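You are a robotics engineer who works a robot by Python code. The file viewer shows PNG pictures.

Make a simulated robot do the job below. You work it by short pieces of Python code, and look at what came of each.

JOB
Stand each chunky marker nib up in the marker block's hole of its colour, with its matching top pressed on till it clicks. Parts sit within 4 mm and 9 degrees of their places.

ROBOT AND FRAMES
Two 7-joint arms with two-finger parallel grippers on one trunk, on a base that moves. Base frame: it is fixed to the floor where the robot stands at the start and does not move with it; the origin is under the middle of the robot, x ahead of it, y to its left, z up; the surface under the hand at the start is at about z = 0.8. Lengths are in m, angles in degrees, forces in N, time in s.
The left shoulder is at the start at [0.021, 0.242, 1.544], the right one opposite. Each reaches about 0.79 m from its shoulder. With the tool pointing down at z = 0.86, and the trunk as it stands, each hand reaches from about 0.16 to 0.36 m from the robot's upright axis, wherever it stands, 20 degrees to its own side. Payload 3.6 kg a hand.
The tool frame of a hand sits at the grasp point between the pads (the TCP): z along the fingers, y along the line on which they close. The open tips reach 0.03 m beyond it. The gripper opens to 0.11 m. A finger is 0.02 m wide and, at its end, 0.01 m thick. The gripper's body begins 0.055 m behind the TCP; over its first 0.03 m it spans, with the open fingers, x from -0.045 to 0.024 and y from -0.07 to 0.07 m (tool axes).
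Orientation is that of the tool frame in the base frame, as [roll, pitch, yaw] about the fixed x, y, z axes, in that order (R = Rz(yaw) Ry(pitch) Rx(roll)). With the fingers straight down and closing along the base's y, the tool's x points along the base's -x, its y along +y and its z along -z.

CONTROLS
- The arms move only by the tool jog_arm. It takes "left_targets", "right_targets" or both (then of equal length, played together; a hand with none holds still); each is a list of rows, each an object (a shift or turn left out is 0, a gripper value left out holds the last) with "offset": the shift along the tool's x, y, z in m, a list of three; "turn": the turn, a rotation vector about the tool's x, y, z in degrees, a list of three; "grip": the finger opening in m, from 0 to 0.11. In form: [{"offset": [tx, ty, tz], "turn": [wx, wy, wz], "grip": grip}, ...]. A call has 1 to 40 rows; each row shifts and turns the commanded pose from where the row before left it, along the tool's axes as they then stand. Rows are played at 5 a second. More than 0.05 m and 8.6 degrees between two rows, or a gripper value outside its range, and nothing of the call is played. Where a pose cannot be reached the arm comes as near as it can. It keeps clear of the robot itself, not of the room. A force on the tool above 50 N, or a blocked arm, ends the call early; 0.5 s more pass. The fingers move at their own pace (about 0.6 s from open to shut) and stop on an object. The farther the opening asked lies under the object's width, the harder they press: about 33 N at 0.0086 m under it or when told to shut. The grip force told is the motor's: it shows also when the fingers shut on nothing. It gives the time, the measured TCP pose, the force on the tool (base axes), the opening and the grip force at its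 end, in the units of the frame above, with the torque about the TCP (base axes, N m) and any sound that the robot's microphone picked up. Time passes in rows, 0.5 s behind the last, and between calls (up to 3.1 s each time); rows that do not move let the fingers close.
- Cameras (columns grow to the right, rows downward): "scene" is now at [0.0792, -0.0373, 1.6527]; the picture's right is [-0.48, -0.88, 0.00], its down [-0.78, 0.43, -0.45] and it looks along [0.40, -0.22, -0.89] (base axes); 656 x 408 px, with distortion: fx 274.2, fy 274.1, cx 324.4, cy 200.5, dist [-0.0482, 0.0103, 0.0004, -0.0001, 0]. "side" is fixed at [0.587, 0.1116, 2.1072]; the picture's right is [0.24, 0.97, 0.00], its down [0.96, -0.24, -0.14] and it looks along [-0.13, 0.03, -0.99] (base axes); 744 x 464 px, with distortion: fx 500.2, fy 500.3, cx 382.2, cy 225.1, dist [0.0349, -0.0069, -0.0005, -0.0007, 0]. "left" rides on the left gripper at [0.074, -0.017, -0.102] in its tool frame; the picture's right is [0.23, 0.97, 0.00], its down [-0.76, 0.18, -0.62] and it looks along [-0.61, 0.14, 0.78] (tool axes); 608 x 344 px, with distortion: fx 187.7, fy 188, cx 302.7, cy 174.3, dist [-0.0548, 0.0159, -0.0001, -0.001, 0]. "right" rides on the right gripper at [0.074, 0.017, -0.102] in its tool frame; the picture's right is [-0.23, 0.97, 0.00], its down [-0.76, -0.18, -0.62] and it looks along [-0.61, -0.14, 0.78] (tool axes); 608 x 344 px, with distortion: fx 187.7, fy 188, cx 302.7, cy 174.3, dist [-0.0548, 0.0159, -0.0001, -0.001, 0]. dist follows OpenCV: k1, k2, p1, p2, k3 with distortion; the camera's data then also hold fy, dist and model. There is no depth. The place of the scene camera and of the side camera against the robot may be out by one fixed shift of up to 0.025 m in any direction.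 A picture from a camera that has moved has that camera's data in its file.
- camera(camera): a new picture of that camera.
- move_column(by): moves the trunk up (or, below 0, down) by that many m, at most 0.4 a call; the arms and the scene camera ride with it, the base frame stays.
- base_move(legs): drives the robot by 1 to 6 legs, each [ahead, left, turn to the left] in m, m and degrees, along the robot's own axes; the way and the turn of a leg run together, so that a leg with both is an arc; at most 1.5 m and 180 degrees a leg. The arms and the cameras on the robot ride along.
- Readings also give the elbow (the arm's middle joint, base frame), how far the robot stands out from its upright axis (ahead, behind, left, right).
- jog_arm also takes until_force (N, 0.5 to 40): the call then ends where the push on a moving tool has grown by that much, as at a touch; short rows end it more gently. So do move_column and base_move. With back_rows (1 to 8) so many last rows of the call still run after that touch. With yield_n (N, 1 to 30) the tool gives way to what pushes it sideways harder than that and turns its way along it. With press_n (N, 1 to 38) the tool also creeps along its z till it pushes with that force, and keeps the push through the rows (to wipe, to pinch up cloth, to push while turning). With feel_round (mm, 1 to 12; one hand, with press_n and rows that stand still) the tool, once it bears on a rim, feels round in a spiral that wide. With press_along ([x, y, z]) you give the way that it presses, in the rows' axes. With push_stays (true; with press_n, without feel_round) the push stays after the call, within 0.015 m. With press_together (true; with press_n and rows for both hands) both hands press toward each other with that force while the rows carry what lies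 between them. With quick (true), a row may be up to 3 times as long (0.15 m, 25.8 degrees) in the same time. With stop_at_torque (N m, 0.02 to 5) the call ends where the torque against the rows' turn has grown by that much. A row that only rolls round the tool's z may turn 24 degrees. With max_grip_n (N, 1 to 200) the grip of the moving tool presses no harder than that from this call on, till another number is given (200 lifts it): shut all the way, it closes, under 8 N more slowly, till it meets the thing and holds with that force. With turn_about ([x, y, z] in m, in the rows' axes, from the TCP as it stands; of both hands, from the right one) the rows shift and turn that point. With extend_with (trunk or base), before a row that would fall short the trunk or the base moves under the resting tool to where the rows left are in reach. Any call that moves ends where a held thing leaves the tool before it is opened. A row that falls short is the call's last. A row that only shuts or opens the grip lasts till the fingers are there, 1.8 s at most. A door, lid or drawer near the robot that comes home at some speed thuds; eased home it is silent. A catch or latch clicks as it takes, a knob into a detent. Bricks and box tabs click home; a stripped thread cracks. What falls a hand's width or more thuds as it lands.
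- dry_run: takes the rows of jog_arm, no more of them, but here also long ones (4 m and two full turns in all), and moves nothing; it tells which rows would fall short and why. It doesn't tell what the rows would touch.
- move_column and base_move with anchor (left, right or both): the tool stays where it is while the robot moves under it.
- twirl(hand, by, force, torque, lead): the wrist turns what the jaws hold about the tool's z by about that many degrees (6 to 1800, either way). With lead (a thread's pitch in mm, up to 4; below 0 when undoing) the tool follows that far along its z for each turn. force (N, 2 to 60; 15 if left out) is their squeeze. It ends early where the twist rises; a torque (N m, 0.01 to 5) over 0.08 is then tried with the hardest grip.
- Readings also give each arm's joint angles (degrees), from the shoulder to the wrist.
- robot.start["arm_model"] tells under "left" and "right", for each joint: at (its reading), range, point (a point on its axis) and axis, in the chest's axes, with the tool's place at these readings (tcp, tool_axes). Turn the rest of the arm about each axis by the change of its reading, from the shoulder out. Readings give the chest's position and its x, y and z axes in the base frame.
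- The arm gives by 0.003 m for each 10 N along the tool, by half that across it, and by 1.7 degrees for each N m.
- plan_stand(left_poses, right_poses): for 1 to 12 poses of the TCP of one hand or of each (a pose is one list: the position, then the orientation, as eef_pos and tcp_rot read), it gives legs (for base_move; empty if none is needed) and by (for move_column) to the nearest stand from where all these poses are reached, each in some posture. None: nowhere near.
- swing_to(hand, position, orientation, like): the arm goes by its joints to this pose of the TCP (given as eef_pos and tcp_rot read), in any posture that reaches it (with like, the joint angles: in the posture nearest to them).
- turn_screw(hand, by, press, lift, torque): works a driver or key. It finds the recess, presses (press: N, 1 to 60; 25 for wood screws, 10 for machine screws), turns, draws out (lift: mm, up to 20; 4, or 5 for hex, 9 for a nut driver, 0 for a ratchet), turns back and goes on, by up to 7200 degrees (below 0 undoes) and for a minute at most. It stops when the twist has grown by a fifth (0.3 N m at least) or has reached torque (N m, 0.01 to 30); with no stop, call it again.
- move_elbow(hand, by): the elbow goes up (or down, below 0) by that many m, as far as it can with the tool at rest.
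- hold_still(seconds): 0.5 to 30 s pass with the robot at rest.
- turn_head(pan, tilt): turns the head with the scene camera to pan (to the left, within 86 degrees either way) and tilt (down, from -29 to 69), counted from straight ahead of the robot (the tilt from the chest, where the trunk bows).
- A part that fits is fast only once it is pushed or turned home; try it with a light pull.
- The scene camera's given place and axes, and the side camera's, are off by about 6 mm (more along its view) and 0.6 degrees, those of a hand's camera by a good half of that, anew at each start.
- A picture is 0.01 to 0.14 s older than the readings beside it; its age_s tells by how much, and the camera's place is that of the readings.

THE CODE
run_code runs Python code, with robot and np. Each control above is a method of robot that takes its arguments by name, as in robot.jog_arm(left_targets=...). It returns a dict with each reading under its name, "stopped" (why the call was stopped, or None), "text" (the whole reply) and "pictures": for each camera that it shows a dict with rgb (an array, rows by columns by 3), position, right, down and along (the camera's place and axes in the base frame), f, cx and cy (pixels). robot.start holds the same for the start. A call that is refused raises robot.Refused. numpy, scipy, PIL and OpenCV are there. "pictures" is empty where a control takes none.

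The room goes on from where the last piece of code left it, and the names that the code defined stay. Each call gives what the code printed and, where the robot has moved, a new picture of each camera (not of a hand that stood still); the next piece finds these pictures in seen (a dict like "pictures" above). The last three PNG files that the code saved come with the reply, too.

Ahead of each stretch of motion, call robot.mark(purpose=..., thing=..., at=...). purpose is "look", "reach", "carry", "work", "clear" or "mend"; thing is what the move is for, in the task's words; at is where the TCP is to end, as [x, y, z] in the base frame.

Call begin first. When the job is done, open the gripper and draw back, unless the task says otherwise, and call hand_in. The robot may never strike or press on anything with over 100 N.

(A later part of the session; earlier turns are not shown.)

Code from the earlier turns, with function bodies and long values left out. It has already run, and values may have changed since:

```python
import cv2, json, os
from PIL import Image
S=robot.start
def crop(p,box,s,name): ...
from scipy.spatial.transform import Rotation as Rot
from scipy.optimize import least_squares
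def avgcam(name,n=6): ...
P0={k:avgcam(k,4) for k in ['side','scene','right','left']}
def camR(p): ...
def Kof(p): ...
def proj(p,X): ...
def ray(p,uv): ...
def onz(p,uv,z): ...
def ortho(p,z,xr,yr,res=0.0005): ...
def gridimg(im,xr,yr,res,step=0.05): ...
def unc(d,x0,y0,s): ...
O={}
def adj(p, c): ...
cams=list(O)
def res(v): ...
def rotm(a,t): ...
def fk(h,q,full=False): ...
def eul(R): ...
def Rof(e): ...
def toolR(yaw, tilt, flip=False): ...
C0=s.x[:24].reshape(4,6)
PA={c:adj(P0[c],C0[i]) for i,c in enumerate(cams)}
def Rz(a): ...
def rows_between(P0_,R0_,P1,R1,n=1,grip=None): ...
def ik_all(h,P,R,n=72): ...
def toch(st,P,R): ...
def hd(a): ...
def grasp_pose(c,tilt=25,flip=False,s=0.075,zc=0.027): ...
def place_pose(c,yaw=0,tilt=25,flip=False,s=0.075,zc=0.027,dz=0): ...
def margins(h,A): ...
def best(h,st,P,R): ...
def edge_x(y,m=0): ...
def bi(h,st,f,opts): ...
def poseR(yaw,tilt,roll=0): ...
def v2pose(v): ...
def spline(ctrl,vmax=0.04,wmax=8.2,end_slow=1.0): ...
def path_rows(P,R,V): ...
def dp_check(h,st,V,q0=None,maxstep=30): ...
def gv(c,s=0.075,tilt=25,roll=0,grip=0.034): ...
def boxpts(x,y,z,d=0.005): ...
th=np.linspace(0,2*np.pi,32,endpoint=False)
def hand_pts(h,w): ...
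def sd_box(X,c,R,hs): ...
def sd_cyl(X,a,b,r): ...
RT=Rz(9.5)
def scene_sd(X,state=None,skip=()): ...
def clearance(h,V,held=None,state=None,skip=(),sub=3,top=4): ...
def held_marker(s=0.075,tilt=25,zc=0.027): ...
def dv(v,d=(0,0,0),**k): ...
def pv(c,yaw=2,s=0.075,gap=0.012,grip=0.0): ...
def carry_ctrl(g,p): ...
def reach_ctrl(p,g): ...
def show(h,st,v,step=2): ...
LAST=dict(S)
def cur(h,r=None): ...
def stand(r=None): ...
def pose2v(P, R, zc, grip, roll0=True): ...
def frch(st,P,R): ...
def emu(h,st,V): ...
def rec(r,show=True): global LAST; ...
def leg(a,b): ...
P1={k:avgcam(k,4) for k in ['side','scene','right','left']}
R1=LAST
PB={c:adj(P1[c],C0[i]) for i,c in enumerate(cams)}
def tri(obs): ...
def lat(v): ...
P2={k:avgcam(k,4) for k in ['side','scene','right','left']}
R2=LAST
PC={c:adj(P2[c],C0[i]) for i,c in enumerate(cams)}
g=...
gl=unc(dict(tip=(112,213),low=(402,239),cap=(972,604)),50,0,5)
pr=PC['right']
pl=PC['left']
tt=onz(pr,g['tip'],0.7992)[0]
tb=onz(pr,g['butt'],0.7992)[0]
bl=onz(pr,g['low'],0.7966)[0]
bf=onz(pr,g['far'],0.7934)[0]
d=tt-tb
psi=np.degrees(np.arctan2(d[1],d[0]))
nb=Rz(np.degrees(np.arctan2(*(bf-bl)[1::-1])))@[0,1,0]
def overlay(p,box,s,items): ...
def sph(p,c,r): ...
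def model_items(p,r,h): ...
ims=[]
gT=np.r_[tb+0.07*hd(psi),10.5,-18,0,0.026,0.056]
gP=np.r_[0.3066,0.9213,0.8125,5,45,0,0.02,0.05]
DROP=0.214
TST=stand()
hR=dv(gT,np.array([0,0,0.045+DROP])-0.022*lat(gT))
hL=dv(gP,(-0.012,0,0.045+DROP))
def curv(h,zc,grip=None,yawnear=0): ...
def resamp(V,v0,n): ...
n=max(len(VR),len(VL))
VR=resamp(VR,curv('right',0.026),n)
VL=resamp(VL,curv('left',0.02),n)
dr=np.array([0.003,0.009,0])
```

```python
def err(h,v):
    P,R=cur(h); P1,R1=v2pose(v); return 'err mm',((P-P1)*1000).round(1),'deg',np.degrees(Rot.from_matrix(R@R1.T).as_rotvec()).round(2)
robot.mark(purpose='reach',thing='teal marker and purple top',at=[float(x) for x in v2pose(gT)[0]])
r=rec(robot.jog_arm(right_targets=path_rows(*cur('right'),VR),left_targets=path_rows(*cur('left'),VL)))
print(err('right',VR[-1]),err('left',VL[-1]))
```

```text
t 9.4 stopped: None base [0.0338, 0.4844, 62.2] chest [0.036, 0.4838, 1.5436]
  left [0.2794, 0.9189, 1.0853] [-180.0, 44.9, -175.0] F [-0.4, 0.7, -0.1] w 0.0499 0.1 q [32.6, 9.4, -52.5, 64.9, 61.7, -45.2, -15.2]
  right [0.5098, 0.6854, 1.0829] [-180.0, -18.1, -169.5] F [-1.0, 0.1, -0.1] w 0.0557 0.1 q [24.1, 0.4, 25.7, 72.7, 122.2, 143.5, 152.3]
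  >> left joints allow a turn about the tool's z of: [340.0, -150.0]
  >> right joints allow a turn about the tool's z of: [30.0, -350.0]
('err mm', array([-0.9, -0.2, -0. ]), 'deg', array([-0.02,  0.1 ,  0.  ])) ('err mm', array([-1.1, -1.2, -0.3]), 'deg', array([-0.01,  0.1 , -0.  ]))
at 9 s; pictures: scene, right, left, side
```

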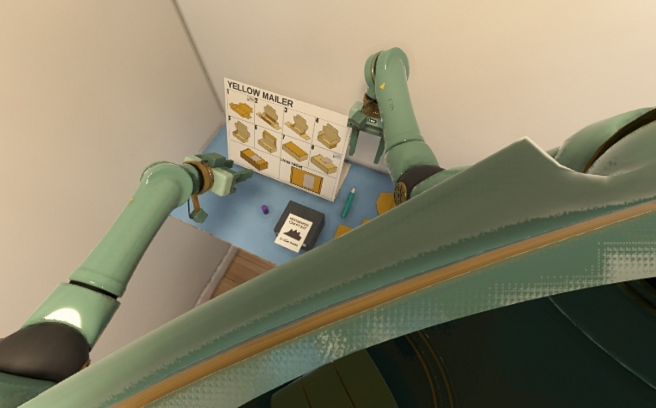

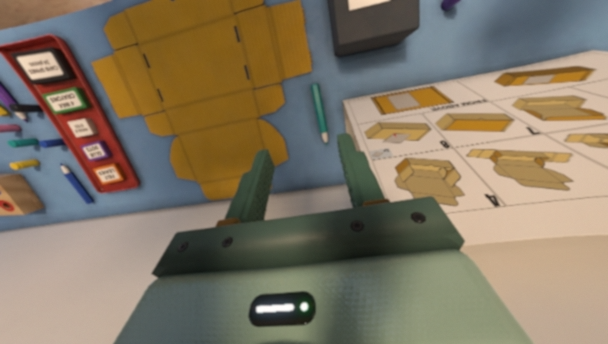

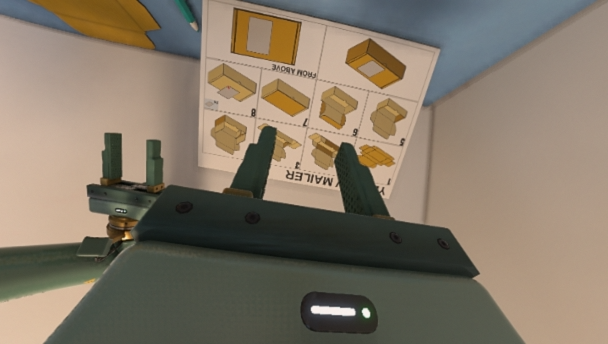

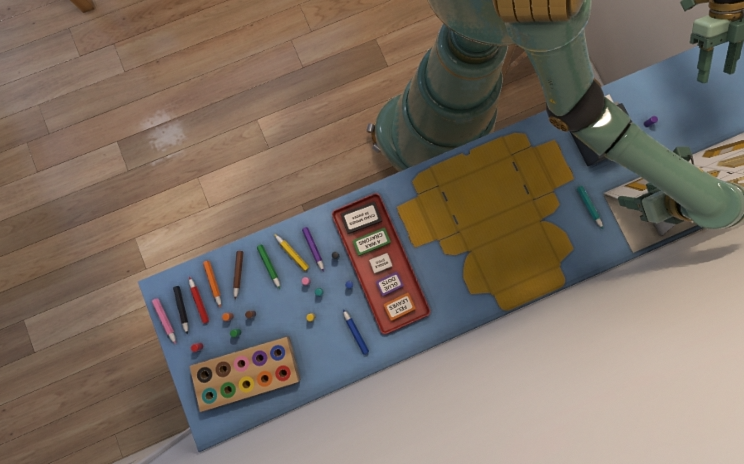

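```python
P3={k:avgcam(k,4) for k in ['scene','right','left']}; R3=LAST
CI={c:i for i,c in enumerate(cams)}
PD={c:adj(P3[c],C0[CI[c]]) for c in P3}
top=tri([(PD['left'],(198,166.5)),(PC['scene'],(347.5,113))]); print(top)
P,R=cur('right'); Rb=RT@rotm([0,1,0],np.radians(25))
for k,uvs in [('right',[(344,100),(360,160),(372,200)]),('left',[(202.5,20),(200,100),(198,166)])]:
    for uv in uvs:
        dd=ray(PD[k],uv)[0]; X=PD[k]['position']+dd*((bl-PD[k]['position'])@Rb[:,0])/(dd@Rb[:,0]); print(k,X,'side gap to tool axis',round((X-P)@R[:,1],4))
crop(P3['left'],(60,110,400,270),4,'a.png'); crop(P3['right'],(200,60,420,240),6,'b.png')
```

```text
(array([0.5861, 0.7725, 1.0835]), [array([2.5, 2.5]), array([1.2, 2.3])])
right [0.4615 0.7461 0.7994] side gap to tool axis 0.0685
right [0.5379 0.7493 0.9623] side gap to tool axis 0.0577
right [0.5653 0.7522 1.0213] side gap to tool axis 0.0556
left [0.4798 0.7479 0.8388] side gap to tool axis 0.0669
left [0.5345 0.7572 0.9579] side gap to tool axis 0.0661
left [0.59   0.7652 1.078 ] side gap to tool axis 0.0639
at 9 s; pictures: a.png, b.png
```

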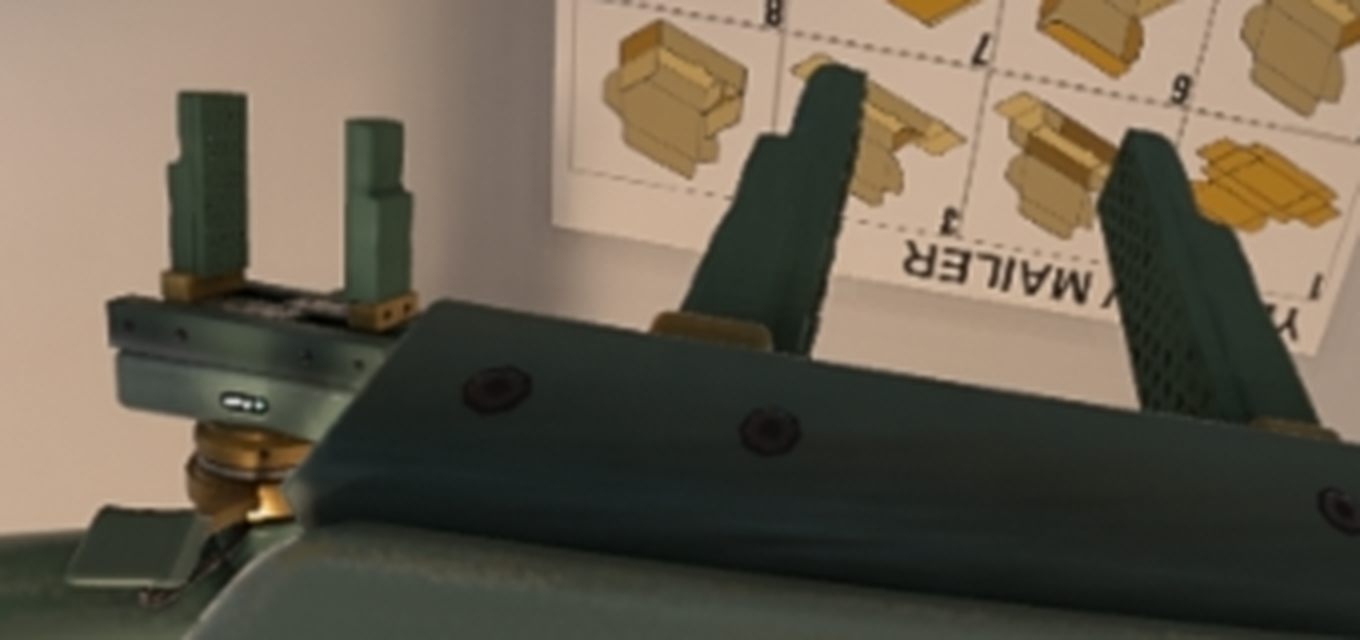

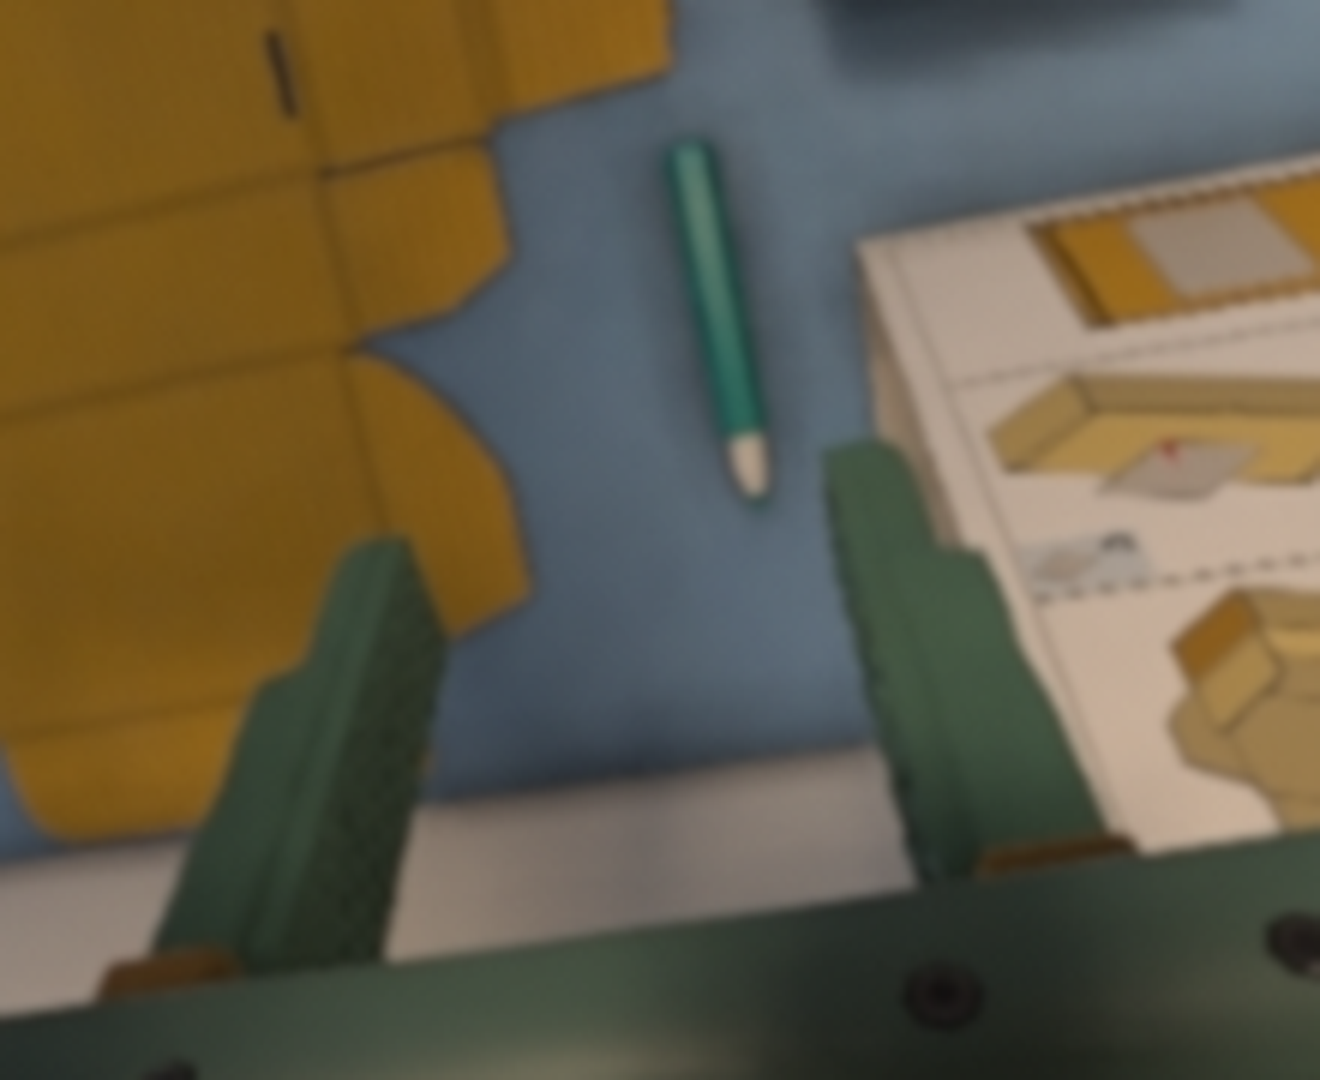

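```python
r=rec(robot.move_column(by=-DROP))
P4={k:avgcam(k,4) for k in ['right','left']}; R4=LAST
crop(P4['right'],(200,20,420,240),5,'a.png'); crop(P4['left'],(200,0,420,220),5,'b.png')
```

```text
t 12.6 stopped: None base [0.0338, 0.4844, 62.2] chest [0.044, 0.4996, 1.329]
  left [0.2804, 0.9187, 0.8716] [-180.0, 44.9, -175.0] F [-0.7, 0.8, 0.3] w 0.0499 0.0 q [33.2, 11.4, -53.4, 70.1, 58.6, -45.8, -10.8]
  right [0.5093, 0.6842, 0.8705] [-180.0, -18.1, -169.5] F [0.1, 0.4, 0.3] w 0.0557 0.0 q [38.1, -16.7, 57.3, 78.1, 94.6, 133.1, 135.8]
at 13 s; pictures: scene, right, left, side, a.png, b.png
```

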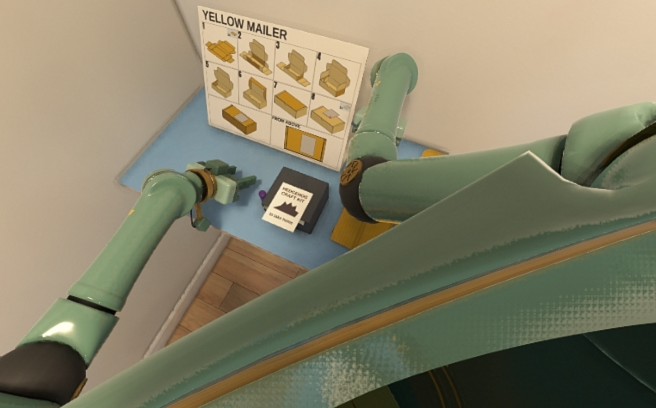

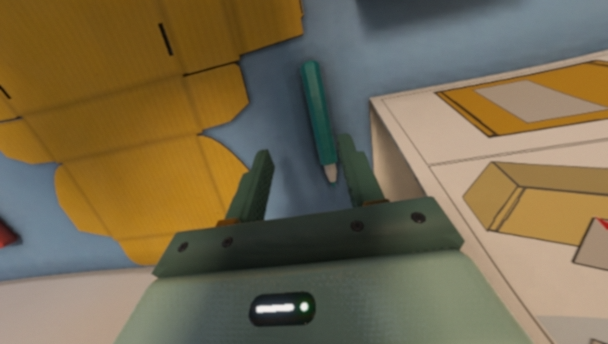

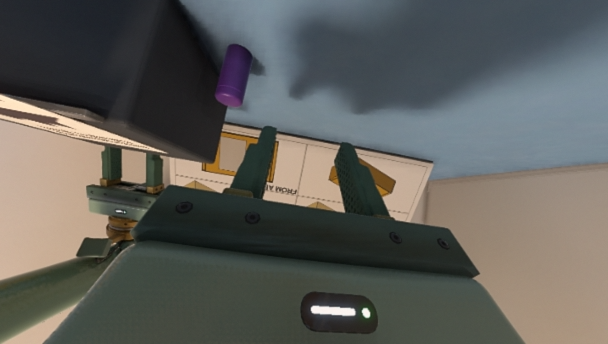

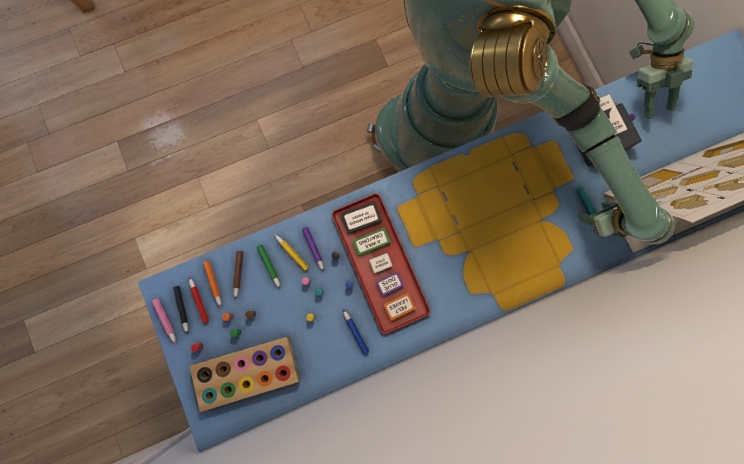

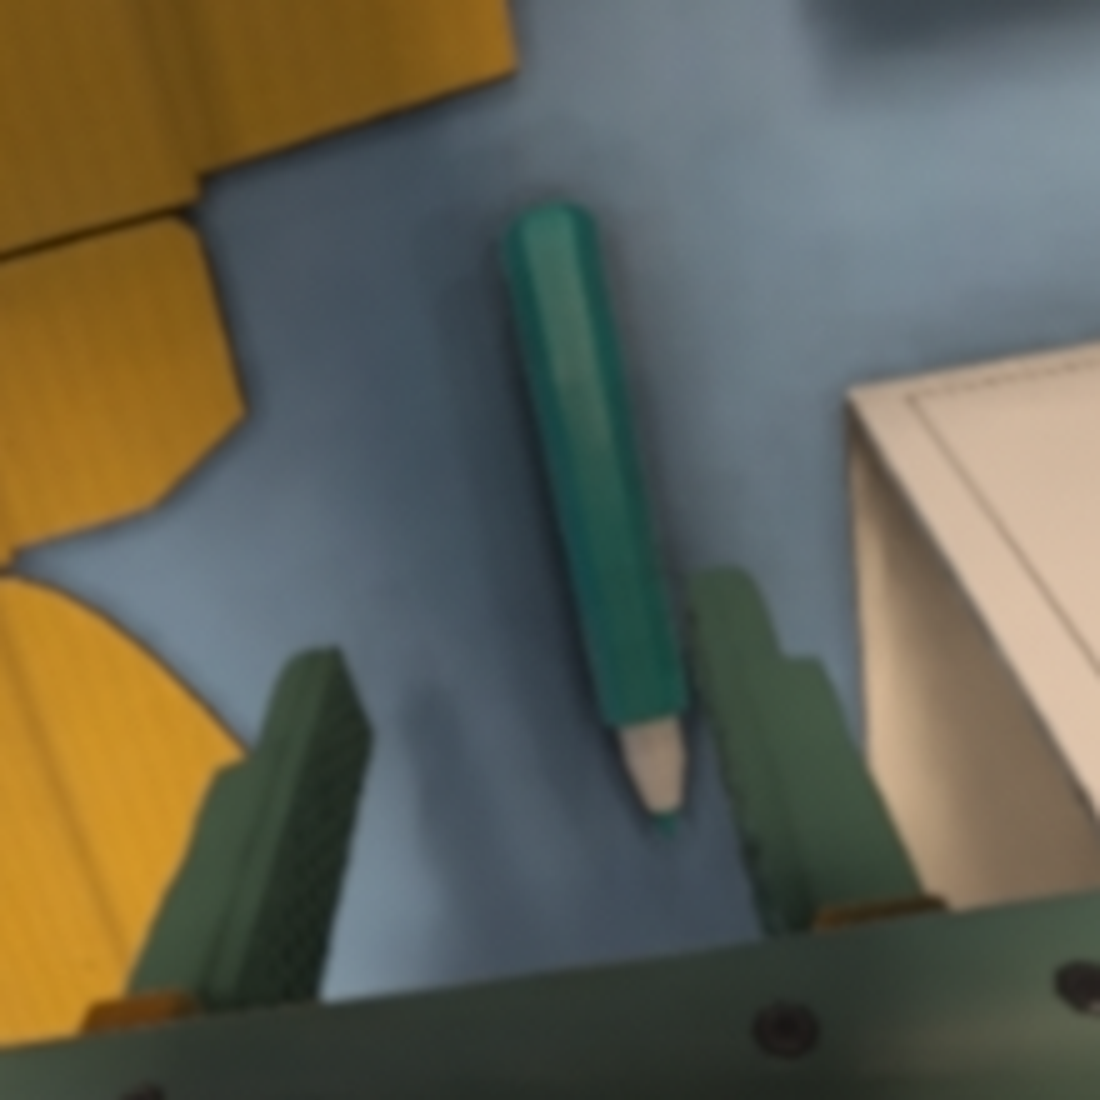

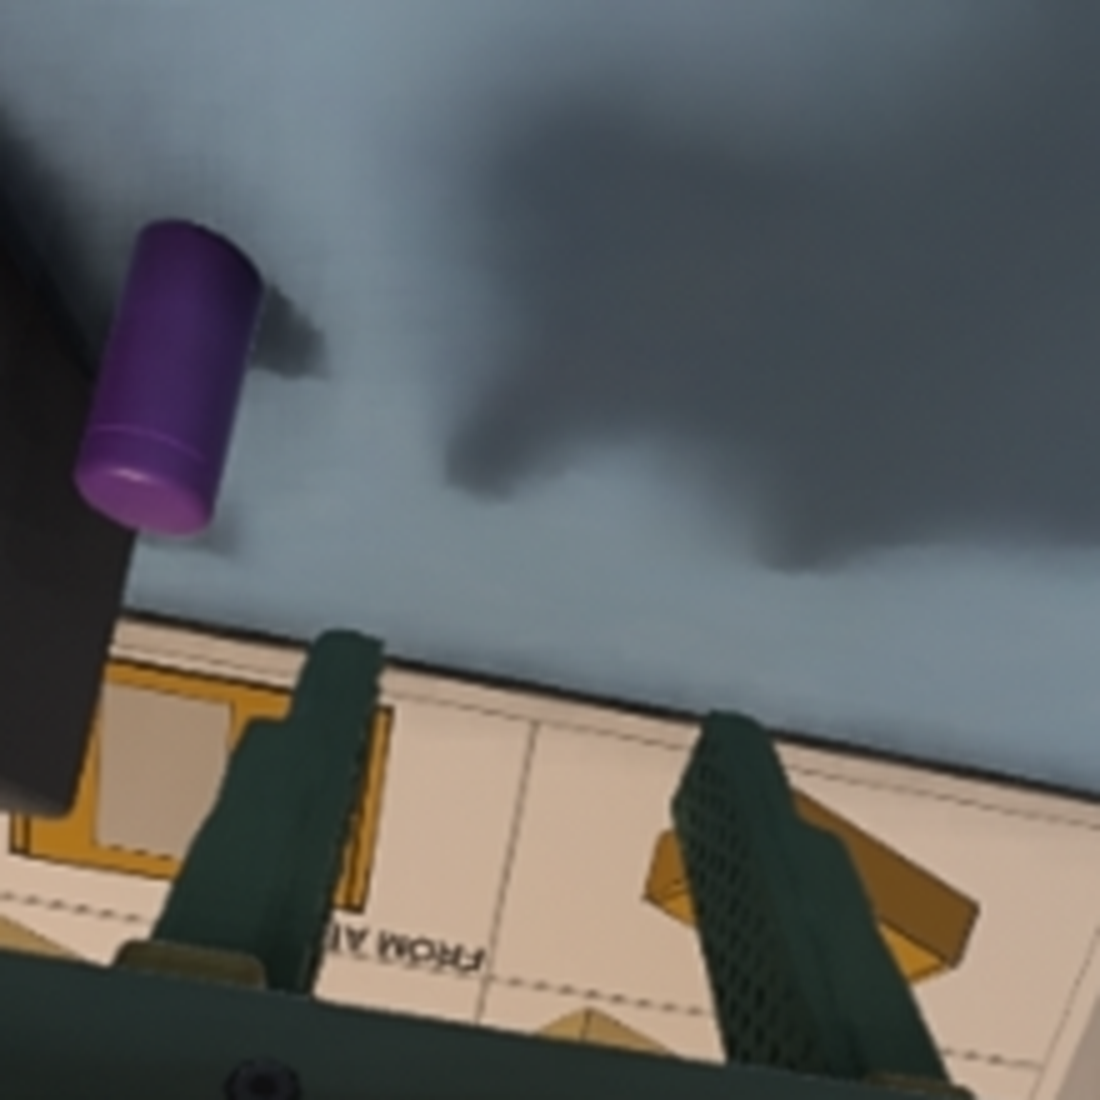

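```python
print(R4['text'])
P4['side']=avgcam('side',4); P4['scene']=avgcam('scene',4)
PE={c:adj(P4[c],C0[CI[c]]) for c in P4}
a=np.array(Image.fromarray(P0['side']['rgb']).crop((560,70,700,180)).resize((700,550),Image.LANCZOS)); b=np.array(Image.fromarray(P4['side']['rgb']).crop((560,70,700,180)).resize((700,550),Image.LANCZOS))
Image.fromarray(np.hstack([a,b])).save('a.png')
d=np.abs(P4['side']['rgb'].astype(int)-P2['side']['rgb']).max(2); Image.fromarray(np.clip(d*4,0,255).astype(np.uint8)).save('b.png')
g=unc(dict(top=(145,500),bot=(202,262)),200,0,5)
print(onz(PE['left'],g['top'],0.8265),onz(PE['left'],g['bot'],0.7912),onz(PE['side'],(632,117),0.8265))
```

```text
clock: 12.6
left_eef_pos: [0.2804, 0.9187, 0.8716]
left_tcp_rot: [-180.0, 44.9, -175.0]
left_contact_force: [-0.7, 0.8, 0.3]
left_moment: [0.01, 0.02, 0.02]
left_gripper_width: 0.0499
left_gripper_force: 0.0
left_joint angles: [33.2, 11.4, -53.4, 70.1, 58.6, -45.8, -10.8]
left_elbow: [-0.1143, 0.7979, 1.0689]
right_eef_pos: [0.5093, 0.6842, 0.8705]
right_tcp_rot: [-180.0, -18.1, -169.5]
right_contact_force: [0.1, 0.4, 0.3]
right_moment: [0.02, 0.01, 0.02]
right_gripper_width: 0.0557
right_gripper_force: 0.0
right_joint angles: [38.1, -16.7, 57.3, 78.1, 94.6, 133.1, 135.8]
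right_elbow: [0.2989, 0.6036, 1.0895]
trunk travel left (down, up): [-0.443, 0.32]
robot x, y, heading: [0.0338, 0.4844, 62.2]
stands out: [0.544, 0.307, 0.358, 0.425]
chest position: [0.044, 0.4996, 1.329]
chest axes: [[0.4661, 0.8833, -0.0498], [-0.8844, 0.4667, 0.0002], [0.0234, 0.044, 0.9988]]
head pan, tilt: [-28.8, 63.1]
[[0.3153 0.857  0.8265]] [[0.3028 0.8596 0.7912]] [[0.2877 0.8764 0.8265]]
at 13 s; pictures: a.png, b.png
```

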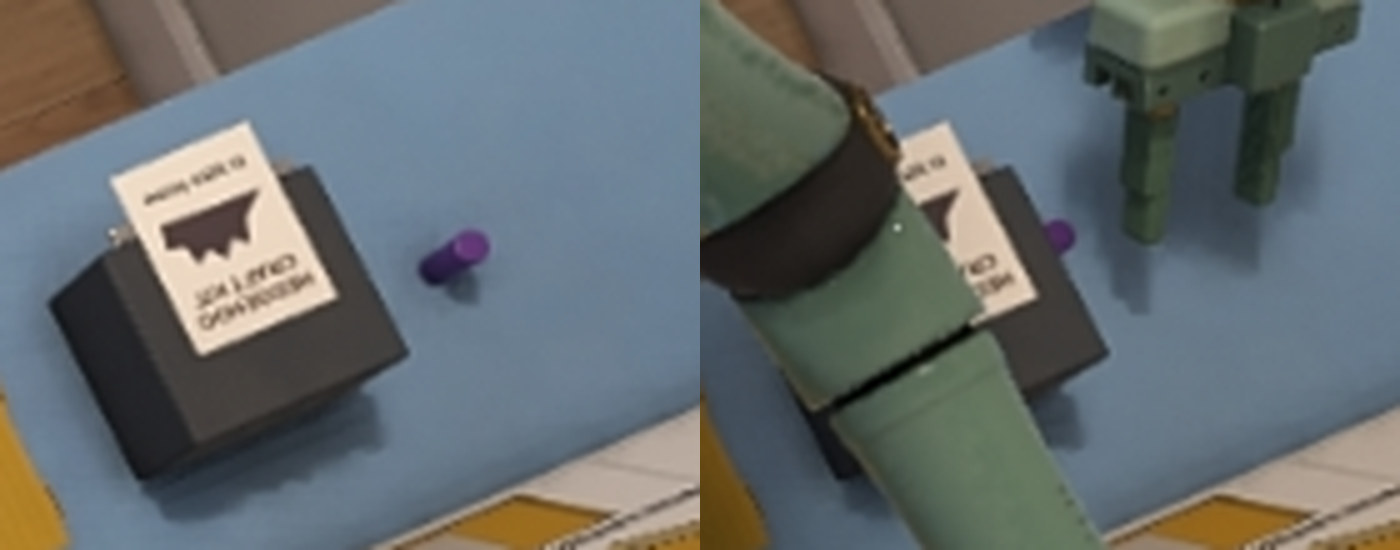

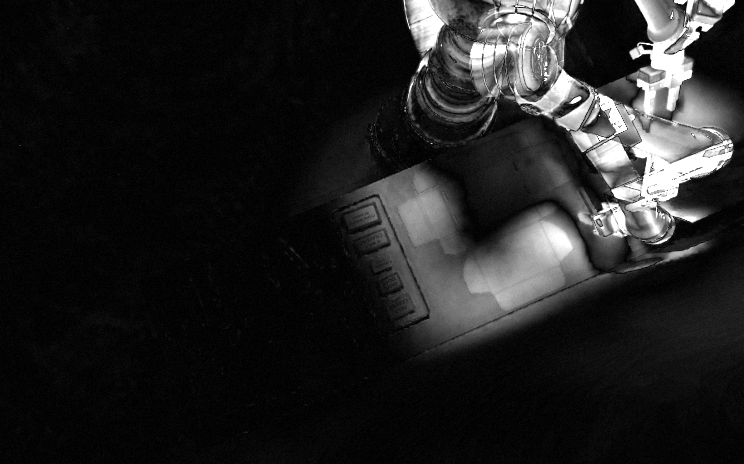

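```python
for h in ['right','left']:
    for p,r in [(P0,S),(P1,R1),(P2,R2),(P3,R3),(P4,R4)]:
        P,R=cur(h,r); print(h,R.T@(p[h]['position']-P),R.T@p[h]['along'],R.T@p[h]['right'])
def mosaic(items,name,cols=3):
    ims=[np.array(Image.fromarray(p['rgb']).crop(b).resize((int((b[2]-b[0])*s),int((b[3]-b[1])*s)),Image.BICUBIC)) for p,b,s in items]
    while len(ims)%cols: ims.append(np.zeros_like(ims[0]))
    Image.fromarray(np.vstack([np.hstack(ims[i:i+cols]) for i in range(0,len(ims),cols)])).save(name)
mosaic([(P0['right'],(210,140,260,190),8),(P0['right'],(360,115,410,165),8),(P4['right'],(240,140,290,190),8),(P4['right'],(325,120,375,170),8),
        (P2['left'],(200,105,250,155),8),(P2['left'],(355,140,405,190),8),(P4['left'],(245,115,295,165),8),(P4['left'],(320,130,370,180),8)],'a.png',4)
crop(P3['right'],(200,0,440,130),6,'b.png'); crop(P4['left'],(0,0,460,200),3,'c.png')
```

```text
right [ 0.0742  0.0165 -0.1015] [-0.6059 -0.1413  0.7829] [-0.2289  0.9734 -0.0014]
right [ 0.0749  0.017  -0.1001] [-0.6074 -0.141   0.7818] [-0.2247  0.9745  0.001 ]
right [ 0.0761  0.0186 -0.1022] [-0.6062 -0.1427  0.7824] [-0.2276  0.9738  0.0012]
right [ 0.0741  0.0164 -0.101 ] [-0.6057 -0.1402  0.7832] [-0.2262  0.9741 -0.0004]
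right [ 0.0746  0.0163 -0.1022] [-0.6073 -0.1398  0.7821] [-0.2263  0.974  -0.0015]
left [ 0.0751 -0.017  -0.1017] [-0.6082  0.1428  0.7808] [ 0.2277  0.9737 -0.0007]
left [ 0.0738 -0.0164 -0.1002] [-0.6089  0.1415  0.7805] [0.227  0.9739 0.0004]
left [ 0.0743 -0.0155 -0.1003] [-0.6067  0.1437  0.7818] [ 0.2281  0.9736 -0.0018]
left [ 0.0748 -0.018  -0.1014] [-0.6071  0.1423  0.7817] [ 0.2274  0.9738 -0.0006]
left [ 0.0752 -0.0165 -0.1038] [-0.6069  0.1419  0.7821] [0.2281 0.9736 0.0003]
at 13 s; pictures: a.png, b.png, c.png
```

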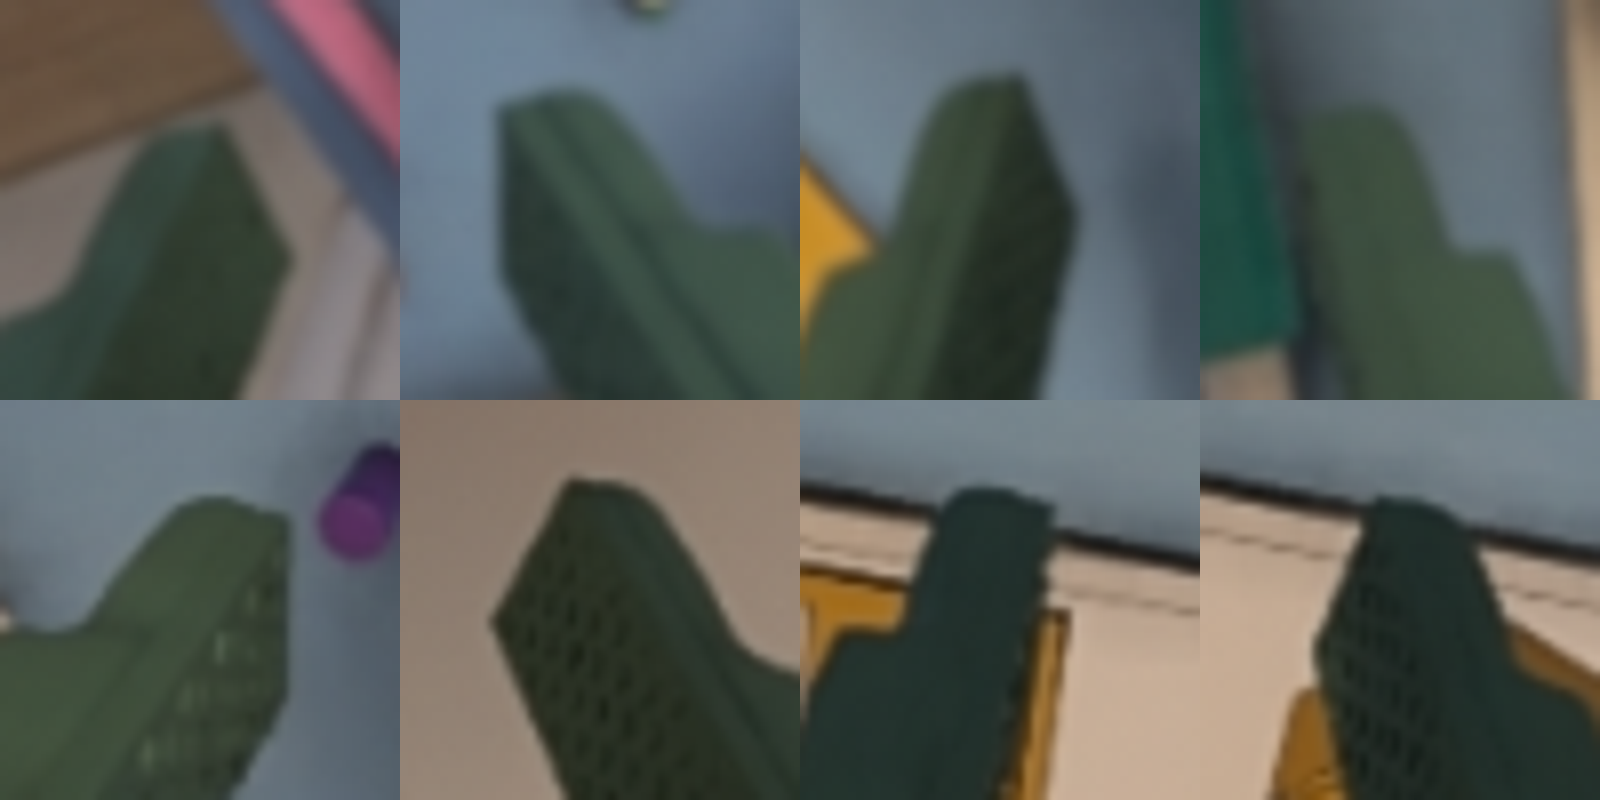

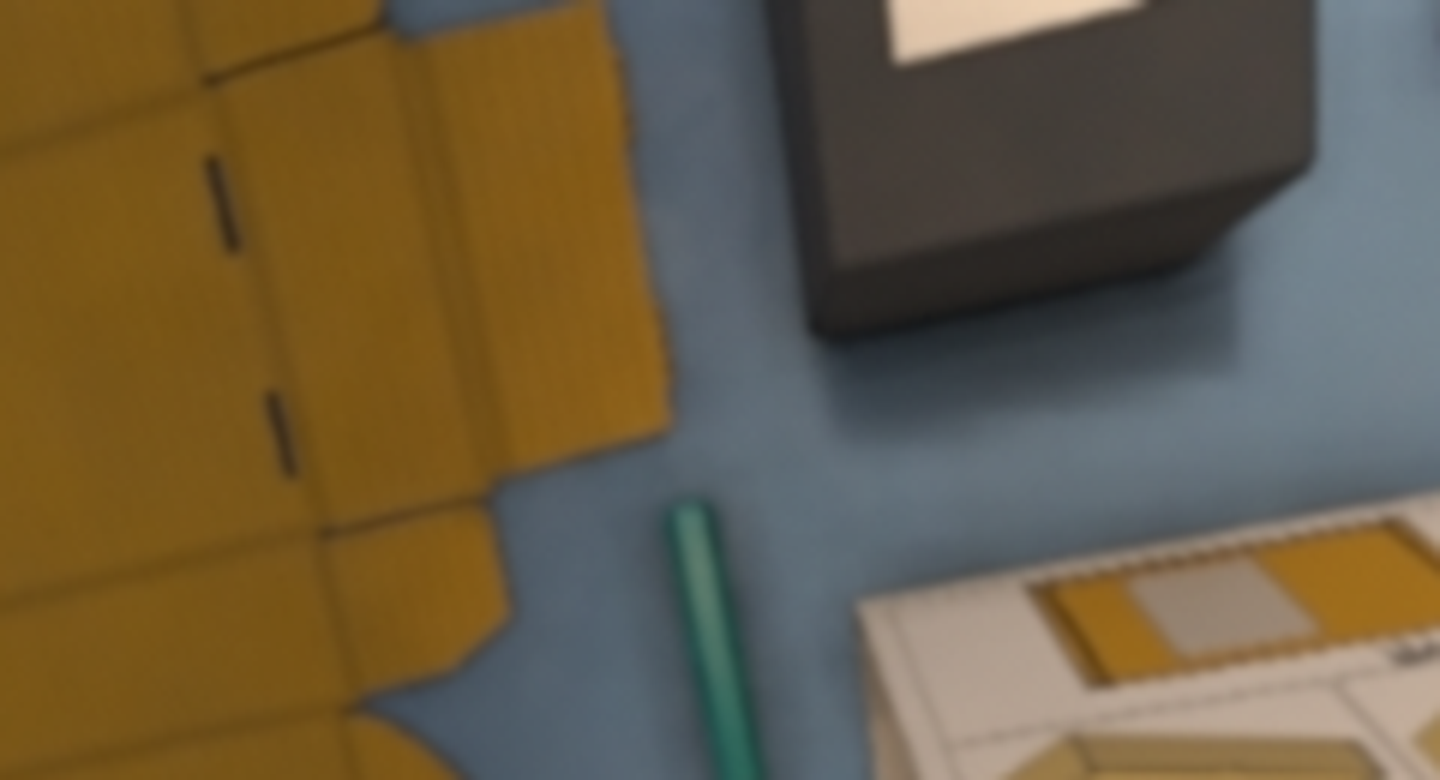

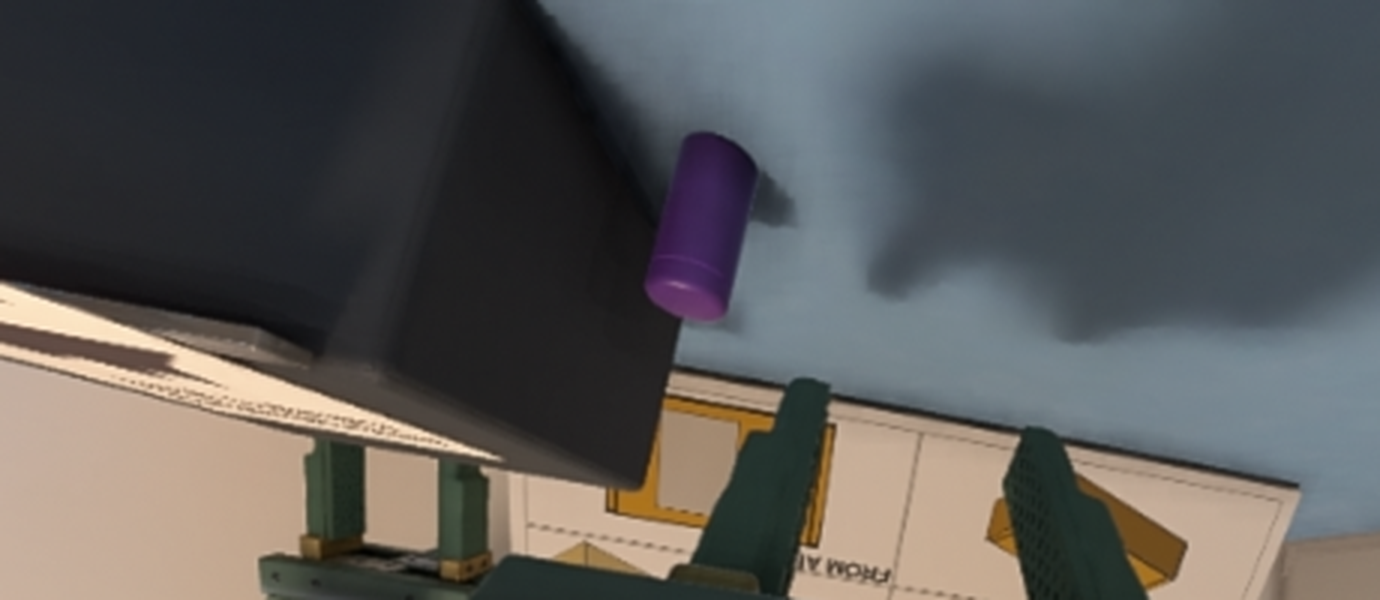

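```python
for p,r in [(P0,S),(P1,R1),(P2,R2),(P3,R3),(P4,R4)]:
    a,b=p['left'],p['right']; Pl,Rl=cur('left',r); Pr,Rr=cur('right',r)
    print('cam',(camR(a).T@(b['position']-a['position'])*1000).round(1),np.degrees(Rot.from_matrix(camR(a).T@camR(b)).as_rotvec()).round(2),' tcp',(Rl.T@(Pr-Pl)*1000).round(1),np.degrees(Rot.from_matrix(Rl.T@Rr).as_rotvec()).round(2), a['position'],b['position'])
```

```text
cam [-303.7  -81.1  -25.3] [  0.06 -16.44  20.52]  tcp [   8.5 -347.2   30.8] [ 0.1 -0.1 -0.1] [0.3324 0.0441 1.1969] [ 0.3245 -0.2696  1.1658]
cam [-302.1  -81.6  -26.6] [  0.03 -16.39  20.46]  tcp [   8.4 -346.    29.8] [-0.  -0.1  0.1] [0.2823 0.4587 1.1962] [0.4291 0.1828 1.1656]
cam [-302.2  -82.6  -27.5] [  0.05 -16.55  20.5 ]  tcp [   8.8 -346.9   32.4] [0. 0. 0.] [0.1497 0.8005 1.1959] [0.4215 0.6451 1.1659]
cam [-279.3   85.2  244.1] [ 63.34 -10.08  14.89]  tcp [-146.5 -252.7  149.3] [-1.34 62.95 -5.63] [0.1569 0.8901 1.1043] [0.4684 0.6944 1.2019]
cam [-281.9   85.8  244. ] [ 63.2  -10.03  14.98]  tcp [-146.3 -253.6  147.3] [-1.34 62.95 -5.63] [0.1558 0.8912 0.892 ] [0.4678 0.6931 0.9908]
at 13 s; pictures: none, as the robot has not moved
```

```python
MT={}; 
for h in ['right','left']:
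    ts=[]; Rs=[]
    for p,r in [(P0,S),(P1,R1),(P2,R2),(P3,R3),(P4,R4)]:
        P,R=cur(h,r); ts.append(R.T@(p[h]['position']-P)); Rs.append(R.T@camR(p[h]))
    MT[h]=(np.mean(ts,0),Rot.from_matrix(Rs).mean().as_matrix())
tm=(MT['right'][0]+MT['left'][0]*[1,-1,1])/2; MT['right']=(tm,MT['right'][1]); MT['left']=(tm*[1,-1,1],MT['left'][1]); print(tm)
def fused(h,p,r):
    P,R=cur(h,r); R2_=camR(p)@MT[h][1].T; Rm=Rot.from_matrix([R,R2_]).mean().as_matrix(); return (P+p['position']-Rm@MT[h][0])/2,Rm
HE={'right':np.zeros(6),'left':np.zeros(6)}
def handcam(h,P,R,he=None,rgb=None):
    he=HE[h] if he is None else he
    q={k:P0[h][k] for k in ('f','fy','cx','cy','dist')}; q['rgb']=rgb
    q['position']=P+R@(MT[h][0]+he[:3]); q['right'],q['down'],q['along']=(R@Rot.from_rotvec(he[3:]).as_matrix()@MT[h][1]).T; return q
FO={'right':[],'left':[]}
for h,w,sg,o,pts in [('right',.11,-1,(210,140),{1:(222,122),-1:(293,260)}),('right',.11,1,(360,115),{1:(97,106),-1:(102,275)}),('right',.0558,-1,(240,140),{1:(222,73),-1:(277,210)}),('right',.0558,1,(325,120),{1:(97,118)}),
    ('left',.11,-1,(200,105),{1:(291,118),-1:(289,298)}),('left',.11,1,(355,140),{1:(173,78),-1:(90,222)}),('left',.05,-1,(245,115),{1:(257,106)}),('left',.05,1,(320,130),{1:(176,96),-1:(113,250)})]:
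    for sx,uv in unc(pts,o[0],o[1],8).items(): FO[h].append((w,sg,sx,uv))
IM=[]
def addim(h,p,r,obs): IM.append(dict(h=h,PR=fused(h,p[h],r),obs=obs,rgb=p[h]['rgb']))
addim('right',P2,R2,unc(dict(Tf_flap=(497,130),Tf_2=(252,110),Tf_3=(163,92),Tf_ear=(30,362),Tlow=(477,385),Ttip=(251,478),Tdfl=(910,487),Tdfr=(692,222),Tl1=(853,156),Tl2=(998,353),Tq1=(568,493),Tq2=(538,620)),230,20,5))
o=unc(dict(Tf_flap=(670,432),Tf_2=(512,610),Tf_3=(458,667),Tlow=(859,603),Tq1=(1028,585),Tq2=(1095,688),Tdfl=(1314,168),Tdfr=(833,268),Tl1=(894,67)),200,0,6); o.update(unc(dict(Tf_ear=(531,593),Ttip=(760,512)),200,60,6)); addim('right',P3,R3,o)
o=unc(dict(Tf_flap=(517,73),Tf_2=(247,412),Tf_3=(160,505),Tlow=(847,393),Ttip=(668,835)),200,20,5); addim('right',P4,R4,o)
addim('left',P2,R2,unc(dict(Tlow=(402,239),Tq1=(500,397),Tq2=(324,475),Tdfl=(713,496),Tdfr=(403,97),Tl1=(562,108),Tl2=(757,386),Tq3=(712,650),Tq4=(587,742)),50,0,5))
addim('left',P3,R3,{'Tq1':np.array([235,7.]),'Tq2':np.array([230.5,52.5]),'Tq3':np.array([301.5,24.5]),'Tq4':np.array([293,67.])})
addim('left',P4,R4,unc(dict(Tdfl=(641,490),Tq2=(607,512),Tq3=(834,425),Tq4=(822,548),Tl2=(503,458)),0,0,3))
addim('right',P0,S,O['right']); addim('left',P0,S,{k:v for k,v in O['left'].items() if k!='f_s1'})
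FIX=[(PA['side'],{k:v for k,v in O['side'].items() if k not in('f_s1','f_s2')}),(PA['scene'],O['scene'])]
def bundle(IM,FIX,verbose=True,extra=None):
    allobs=[im['obs'] for im in IM]+[f[1] for f in FIX]; nm=sorted({k for o in allobs for k in o}); nm=[k for k in nm if sum(k in o for o in allobs)>1]; ix={k:i for i,k in enumerate(nm)}
    cs=[handcam(im['h'],*im['PR']) for im in IM]+[f[0] for f in FIX]
    X0=np.array([tri([(c,o[k]) for c,o in zip(cs,allobs) if k in o])[0] for k in nm]); ni=len(allobs)
    def f(v,det=False):
        he={'right':v[:6],'left':v[6:12]}; fa,fd,fz=v[12:15]; D=v[15:15+6*ni].reshape(-1,6); X=v[15+6*ni:].reshape(-1,3)
        r=[v[[0,1,2,6,7,8]]/0.0025,v[[3,4,5,9,10,11]]/0.004,[fa/0.0007,fd/0.0005,fz/0.0005]]; dd=[]
        for h in FO:
            c=handcam(h,np.zeros(3),np.eye(3),he[h]); e=proj(c,[[sx*(0.01+fa),sg*(w/2+fd),0.03+fz] for w,sg,sx,uv in FO[h]])-[x[3] for x in FO[h]]; r.append(e.ravel()/0.3); dd.append((h,e))
        for i,o in enumerate(allobs):
            if i<len(IM):
                im=IM[i]; c=handcam(im['h'],im['PR'][0]+D[i,:3],Rot.from_rotvec(D[i,3:]).as_matrix()@im['PR'][1],he[im['h']]); r+=[D[i,:3]/0.0004,D[i,3:]/0.0007]
            else: c=adj(cs[i],D[i]); r+=[D[i,:3]/0.02,D[i,3:]/0.01]
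            ks=[k for k in o if k in ix]; e=proj(c,X[[ix[k] for k in ks]])-[o[k] for k in ks]; r.append(e.ravel()/0.35); dd.append((ks,e))
        for grp in [('h_','b_'),('c_',),('t_','Ttip'),('Tf_','f_')]:
            z=X[[ix[k] for k in nm if k.startswith(grp)],2]
            if len(z): r.append((z-z.mean())/0.0004)
        if extra: r.append(extra(dict(zip(nm,X))))
        return dd if det else np.concatenate(r)
    s=least_squares(f,np.r_[HE['right'],HE['left'],np.zeros(3+6*ni),X0.ravel()],loss='soft_l1',x_scale=0.002)
    cov=np.linalg.pinv(s.jac.T@s.jac); sg=np.sqrt(np.diag(cov))
    if verbose:
        for h,a in [('right',0),('left',6)]: print(h,(s.x[a:a+3]*1000).round(1),np.degrees(s.x[a+3:a+6]).round(2),'+-',(sg[a:a+3]*1000).round(1),np.degrees(sg[a+3:a+6]).round(2))
        print('finger',s.x[12:15]*1000,'rms',[round(float(np.sqrt((e**2).mean())),2) for k,e in f(s.x,True)])
    return s,dict(zip(nm,s.x[15+6*ni:].reshape(-1,3))),f
s,XT,ff=bundle(IM,FIX)
for k in XT:
    if k[0]=='T' or k in('h_teal','h_blue','c_red','t_pink'): print(k,XT[k])
```

```text
[ 0.0747  0.0168 -0.1014]
right [ 6.1  2.9 -2.5] [0.71 0.01 0.05] +- [0.5 0.4 0.7] [0.11 0.12 0.09]
left [-1.8 -3.4  0. ] [ 0.11 -0.03  0.02] +- [0.5 0.3 0.7] [0.08 0.12 0.09]
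finger [-0.4712  0.9304  0.3433] rms [0.31, 0.16, 0.58, 0.26, 0.13, 0.38, 0.79, 0.4, 0.28, 0.21, 0.2, 0.21]
T_nr [ 0.3895 -0.4758  0.7914]
Tdfl [0.3613 0.842  0.8725]
Tdfr [0.3786 0.7264 0.8737]
Tf_2 [0.4588 0.627  0.8031]
Tf_3 [0.4759 0.6061 0.8031]
Tf_ear [0.5788 0.6268 0.8031]
Tf_flap [0.4045 0.6822 0.803 ]
Tl1 [0.3375 0.7399 0.8749]
Tl2 [0.3246 0.8151 0.8749]
Tlow [0.4587 0.7425 0.8046]
Tq1 [0.4544 0.7957 0.8136]
Tq2 [0.4824 0.8    0.8762]
Tq3 [0.4397 0.908  0.8142]
Tq4 [0.4685 0.9133 0.8752]
Ttip [0.5483 0.7114 0.8057]
c_red [ 0.5855 -0.3546  0.8322]
h_blue [ 0.6456 -0.1608  0.8382]
h_teal [ 0.7028 -0.3393  0.8382]
t_pink [ 0.5645 -0.4082  0.8055]
at 13 s; pictures: none, as the robot has not moved
```

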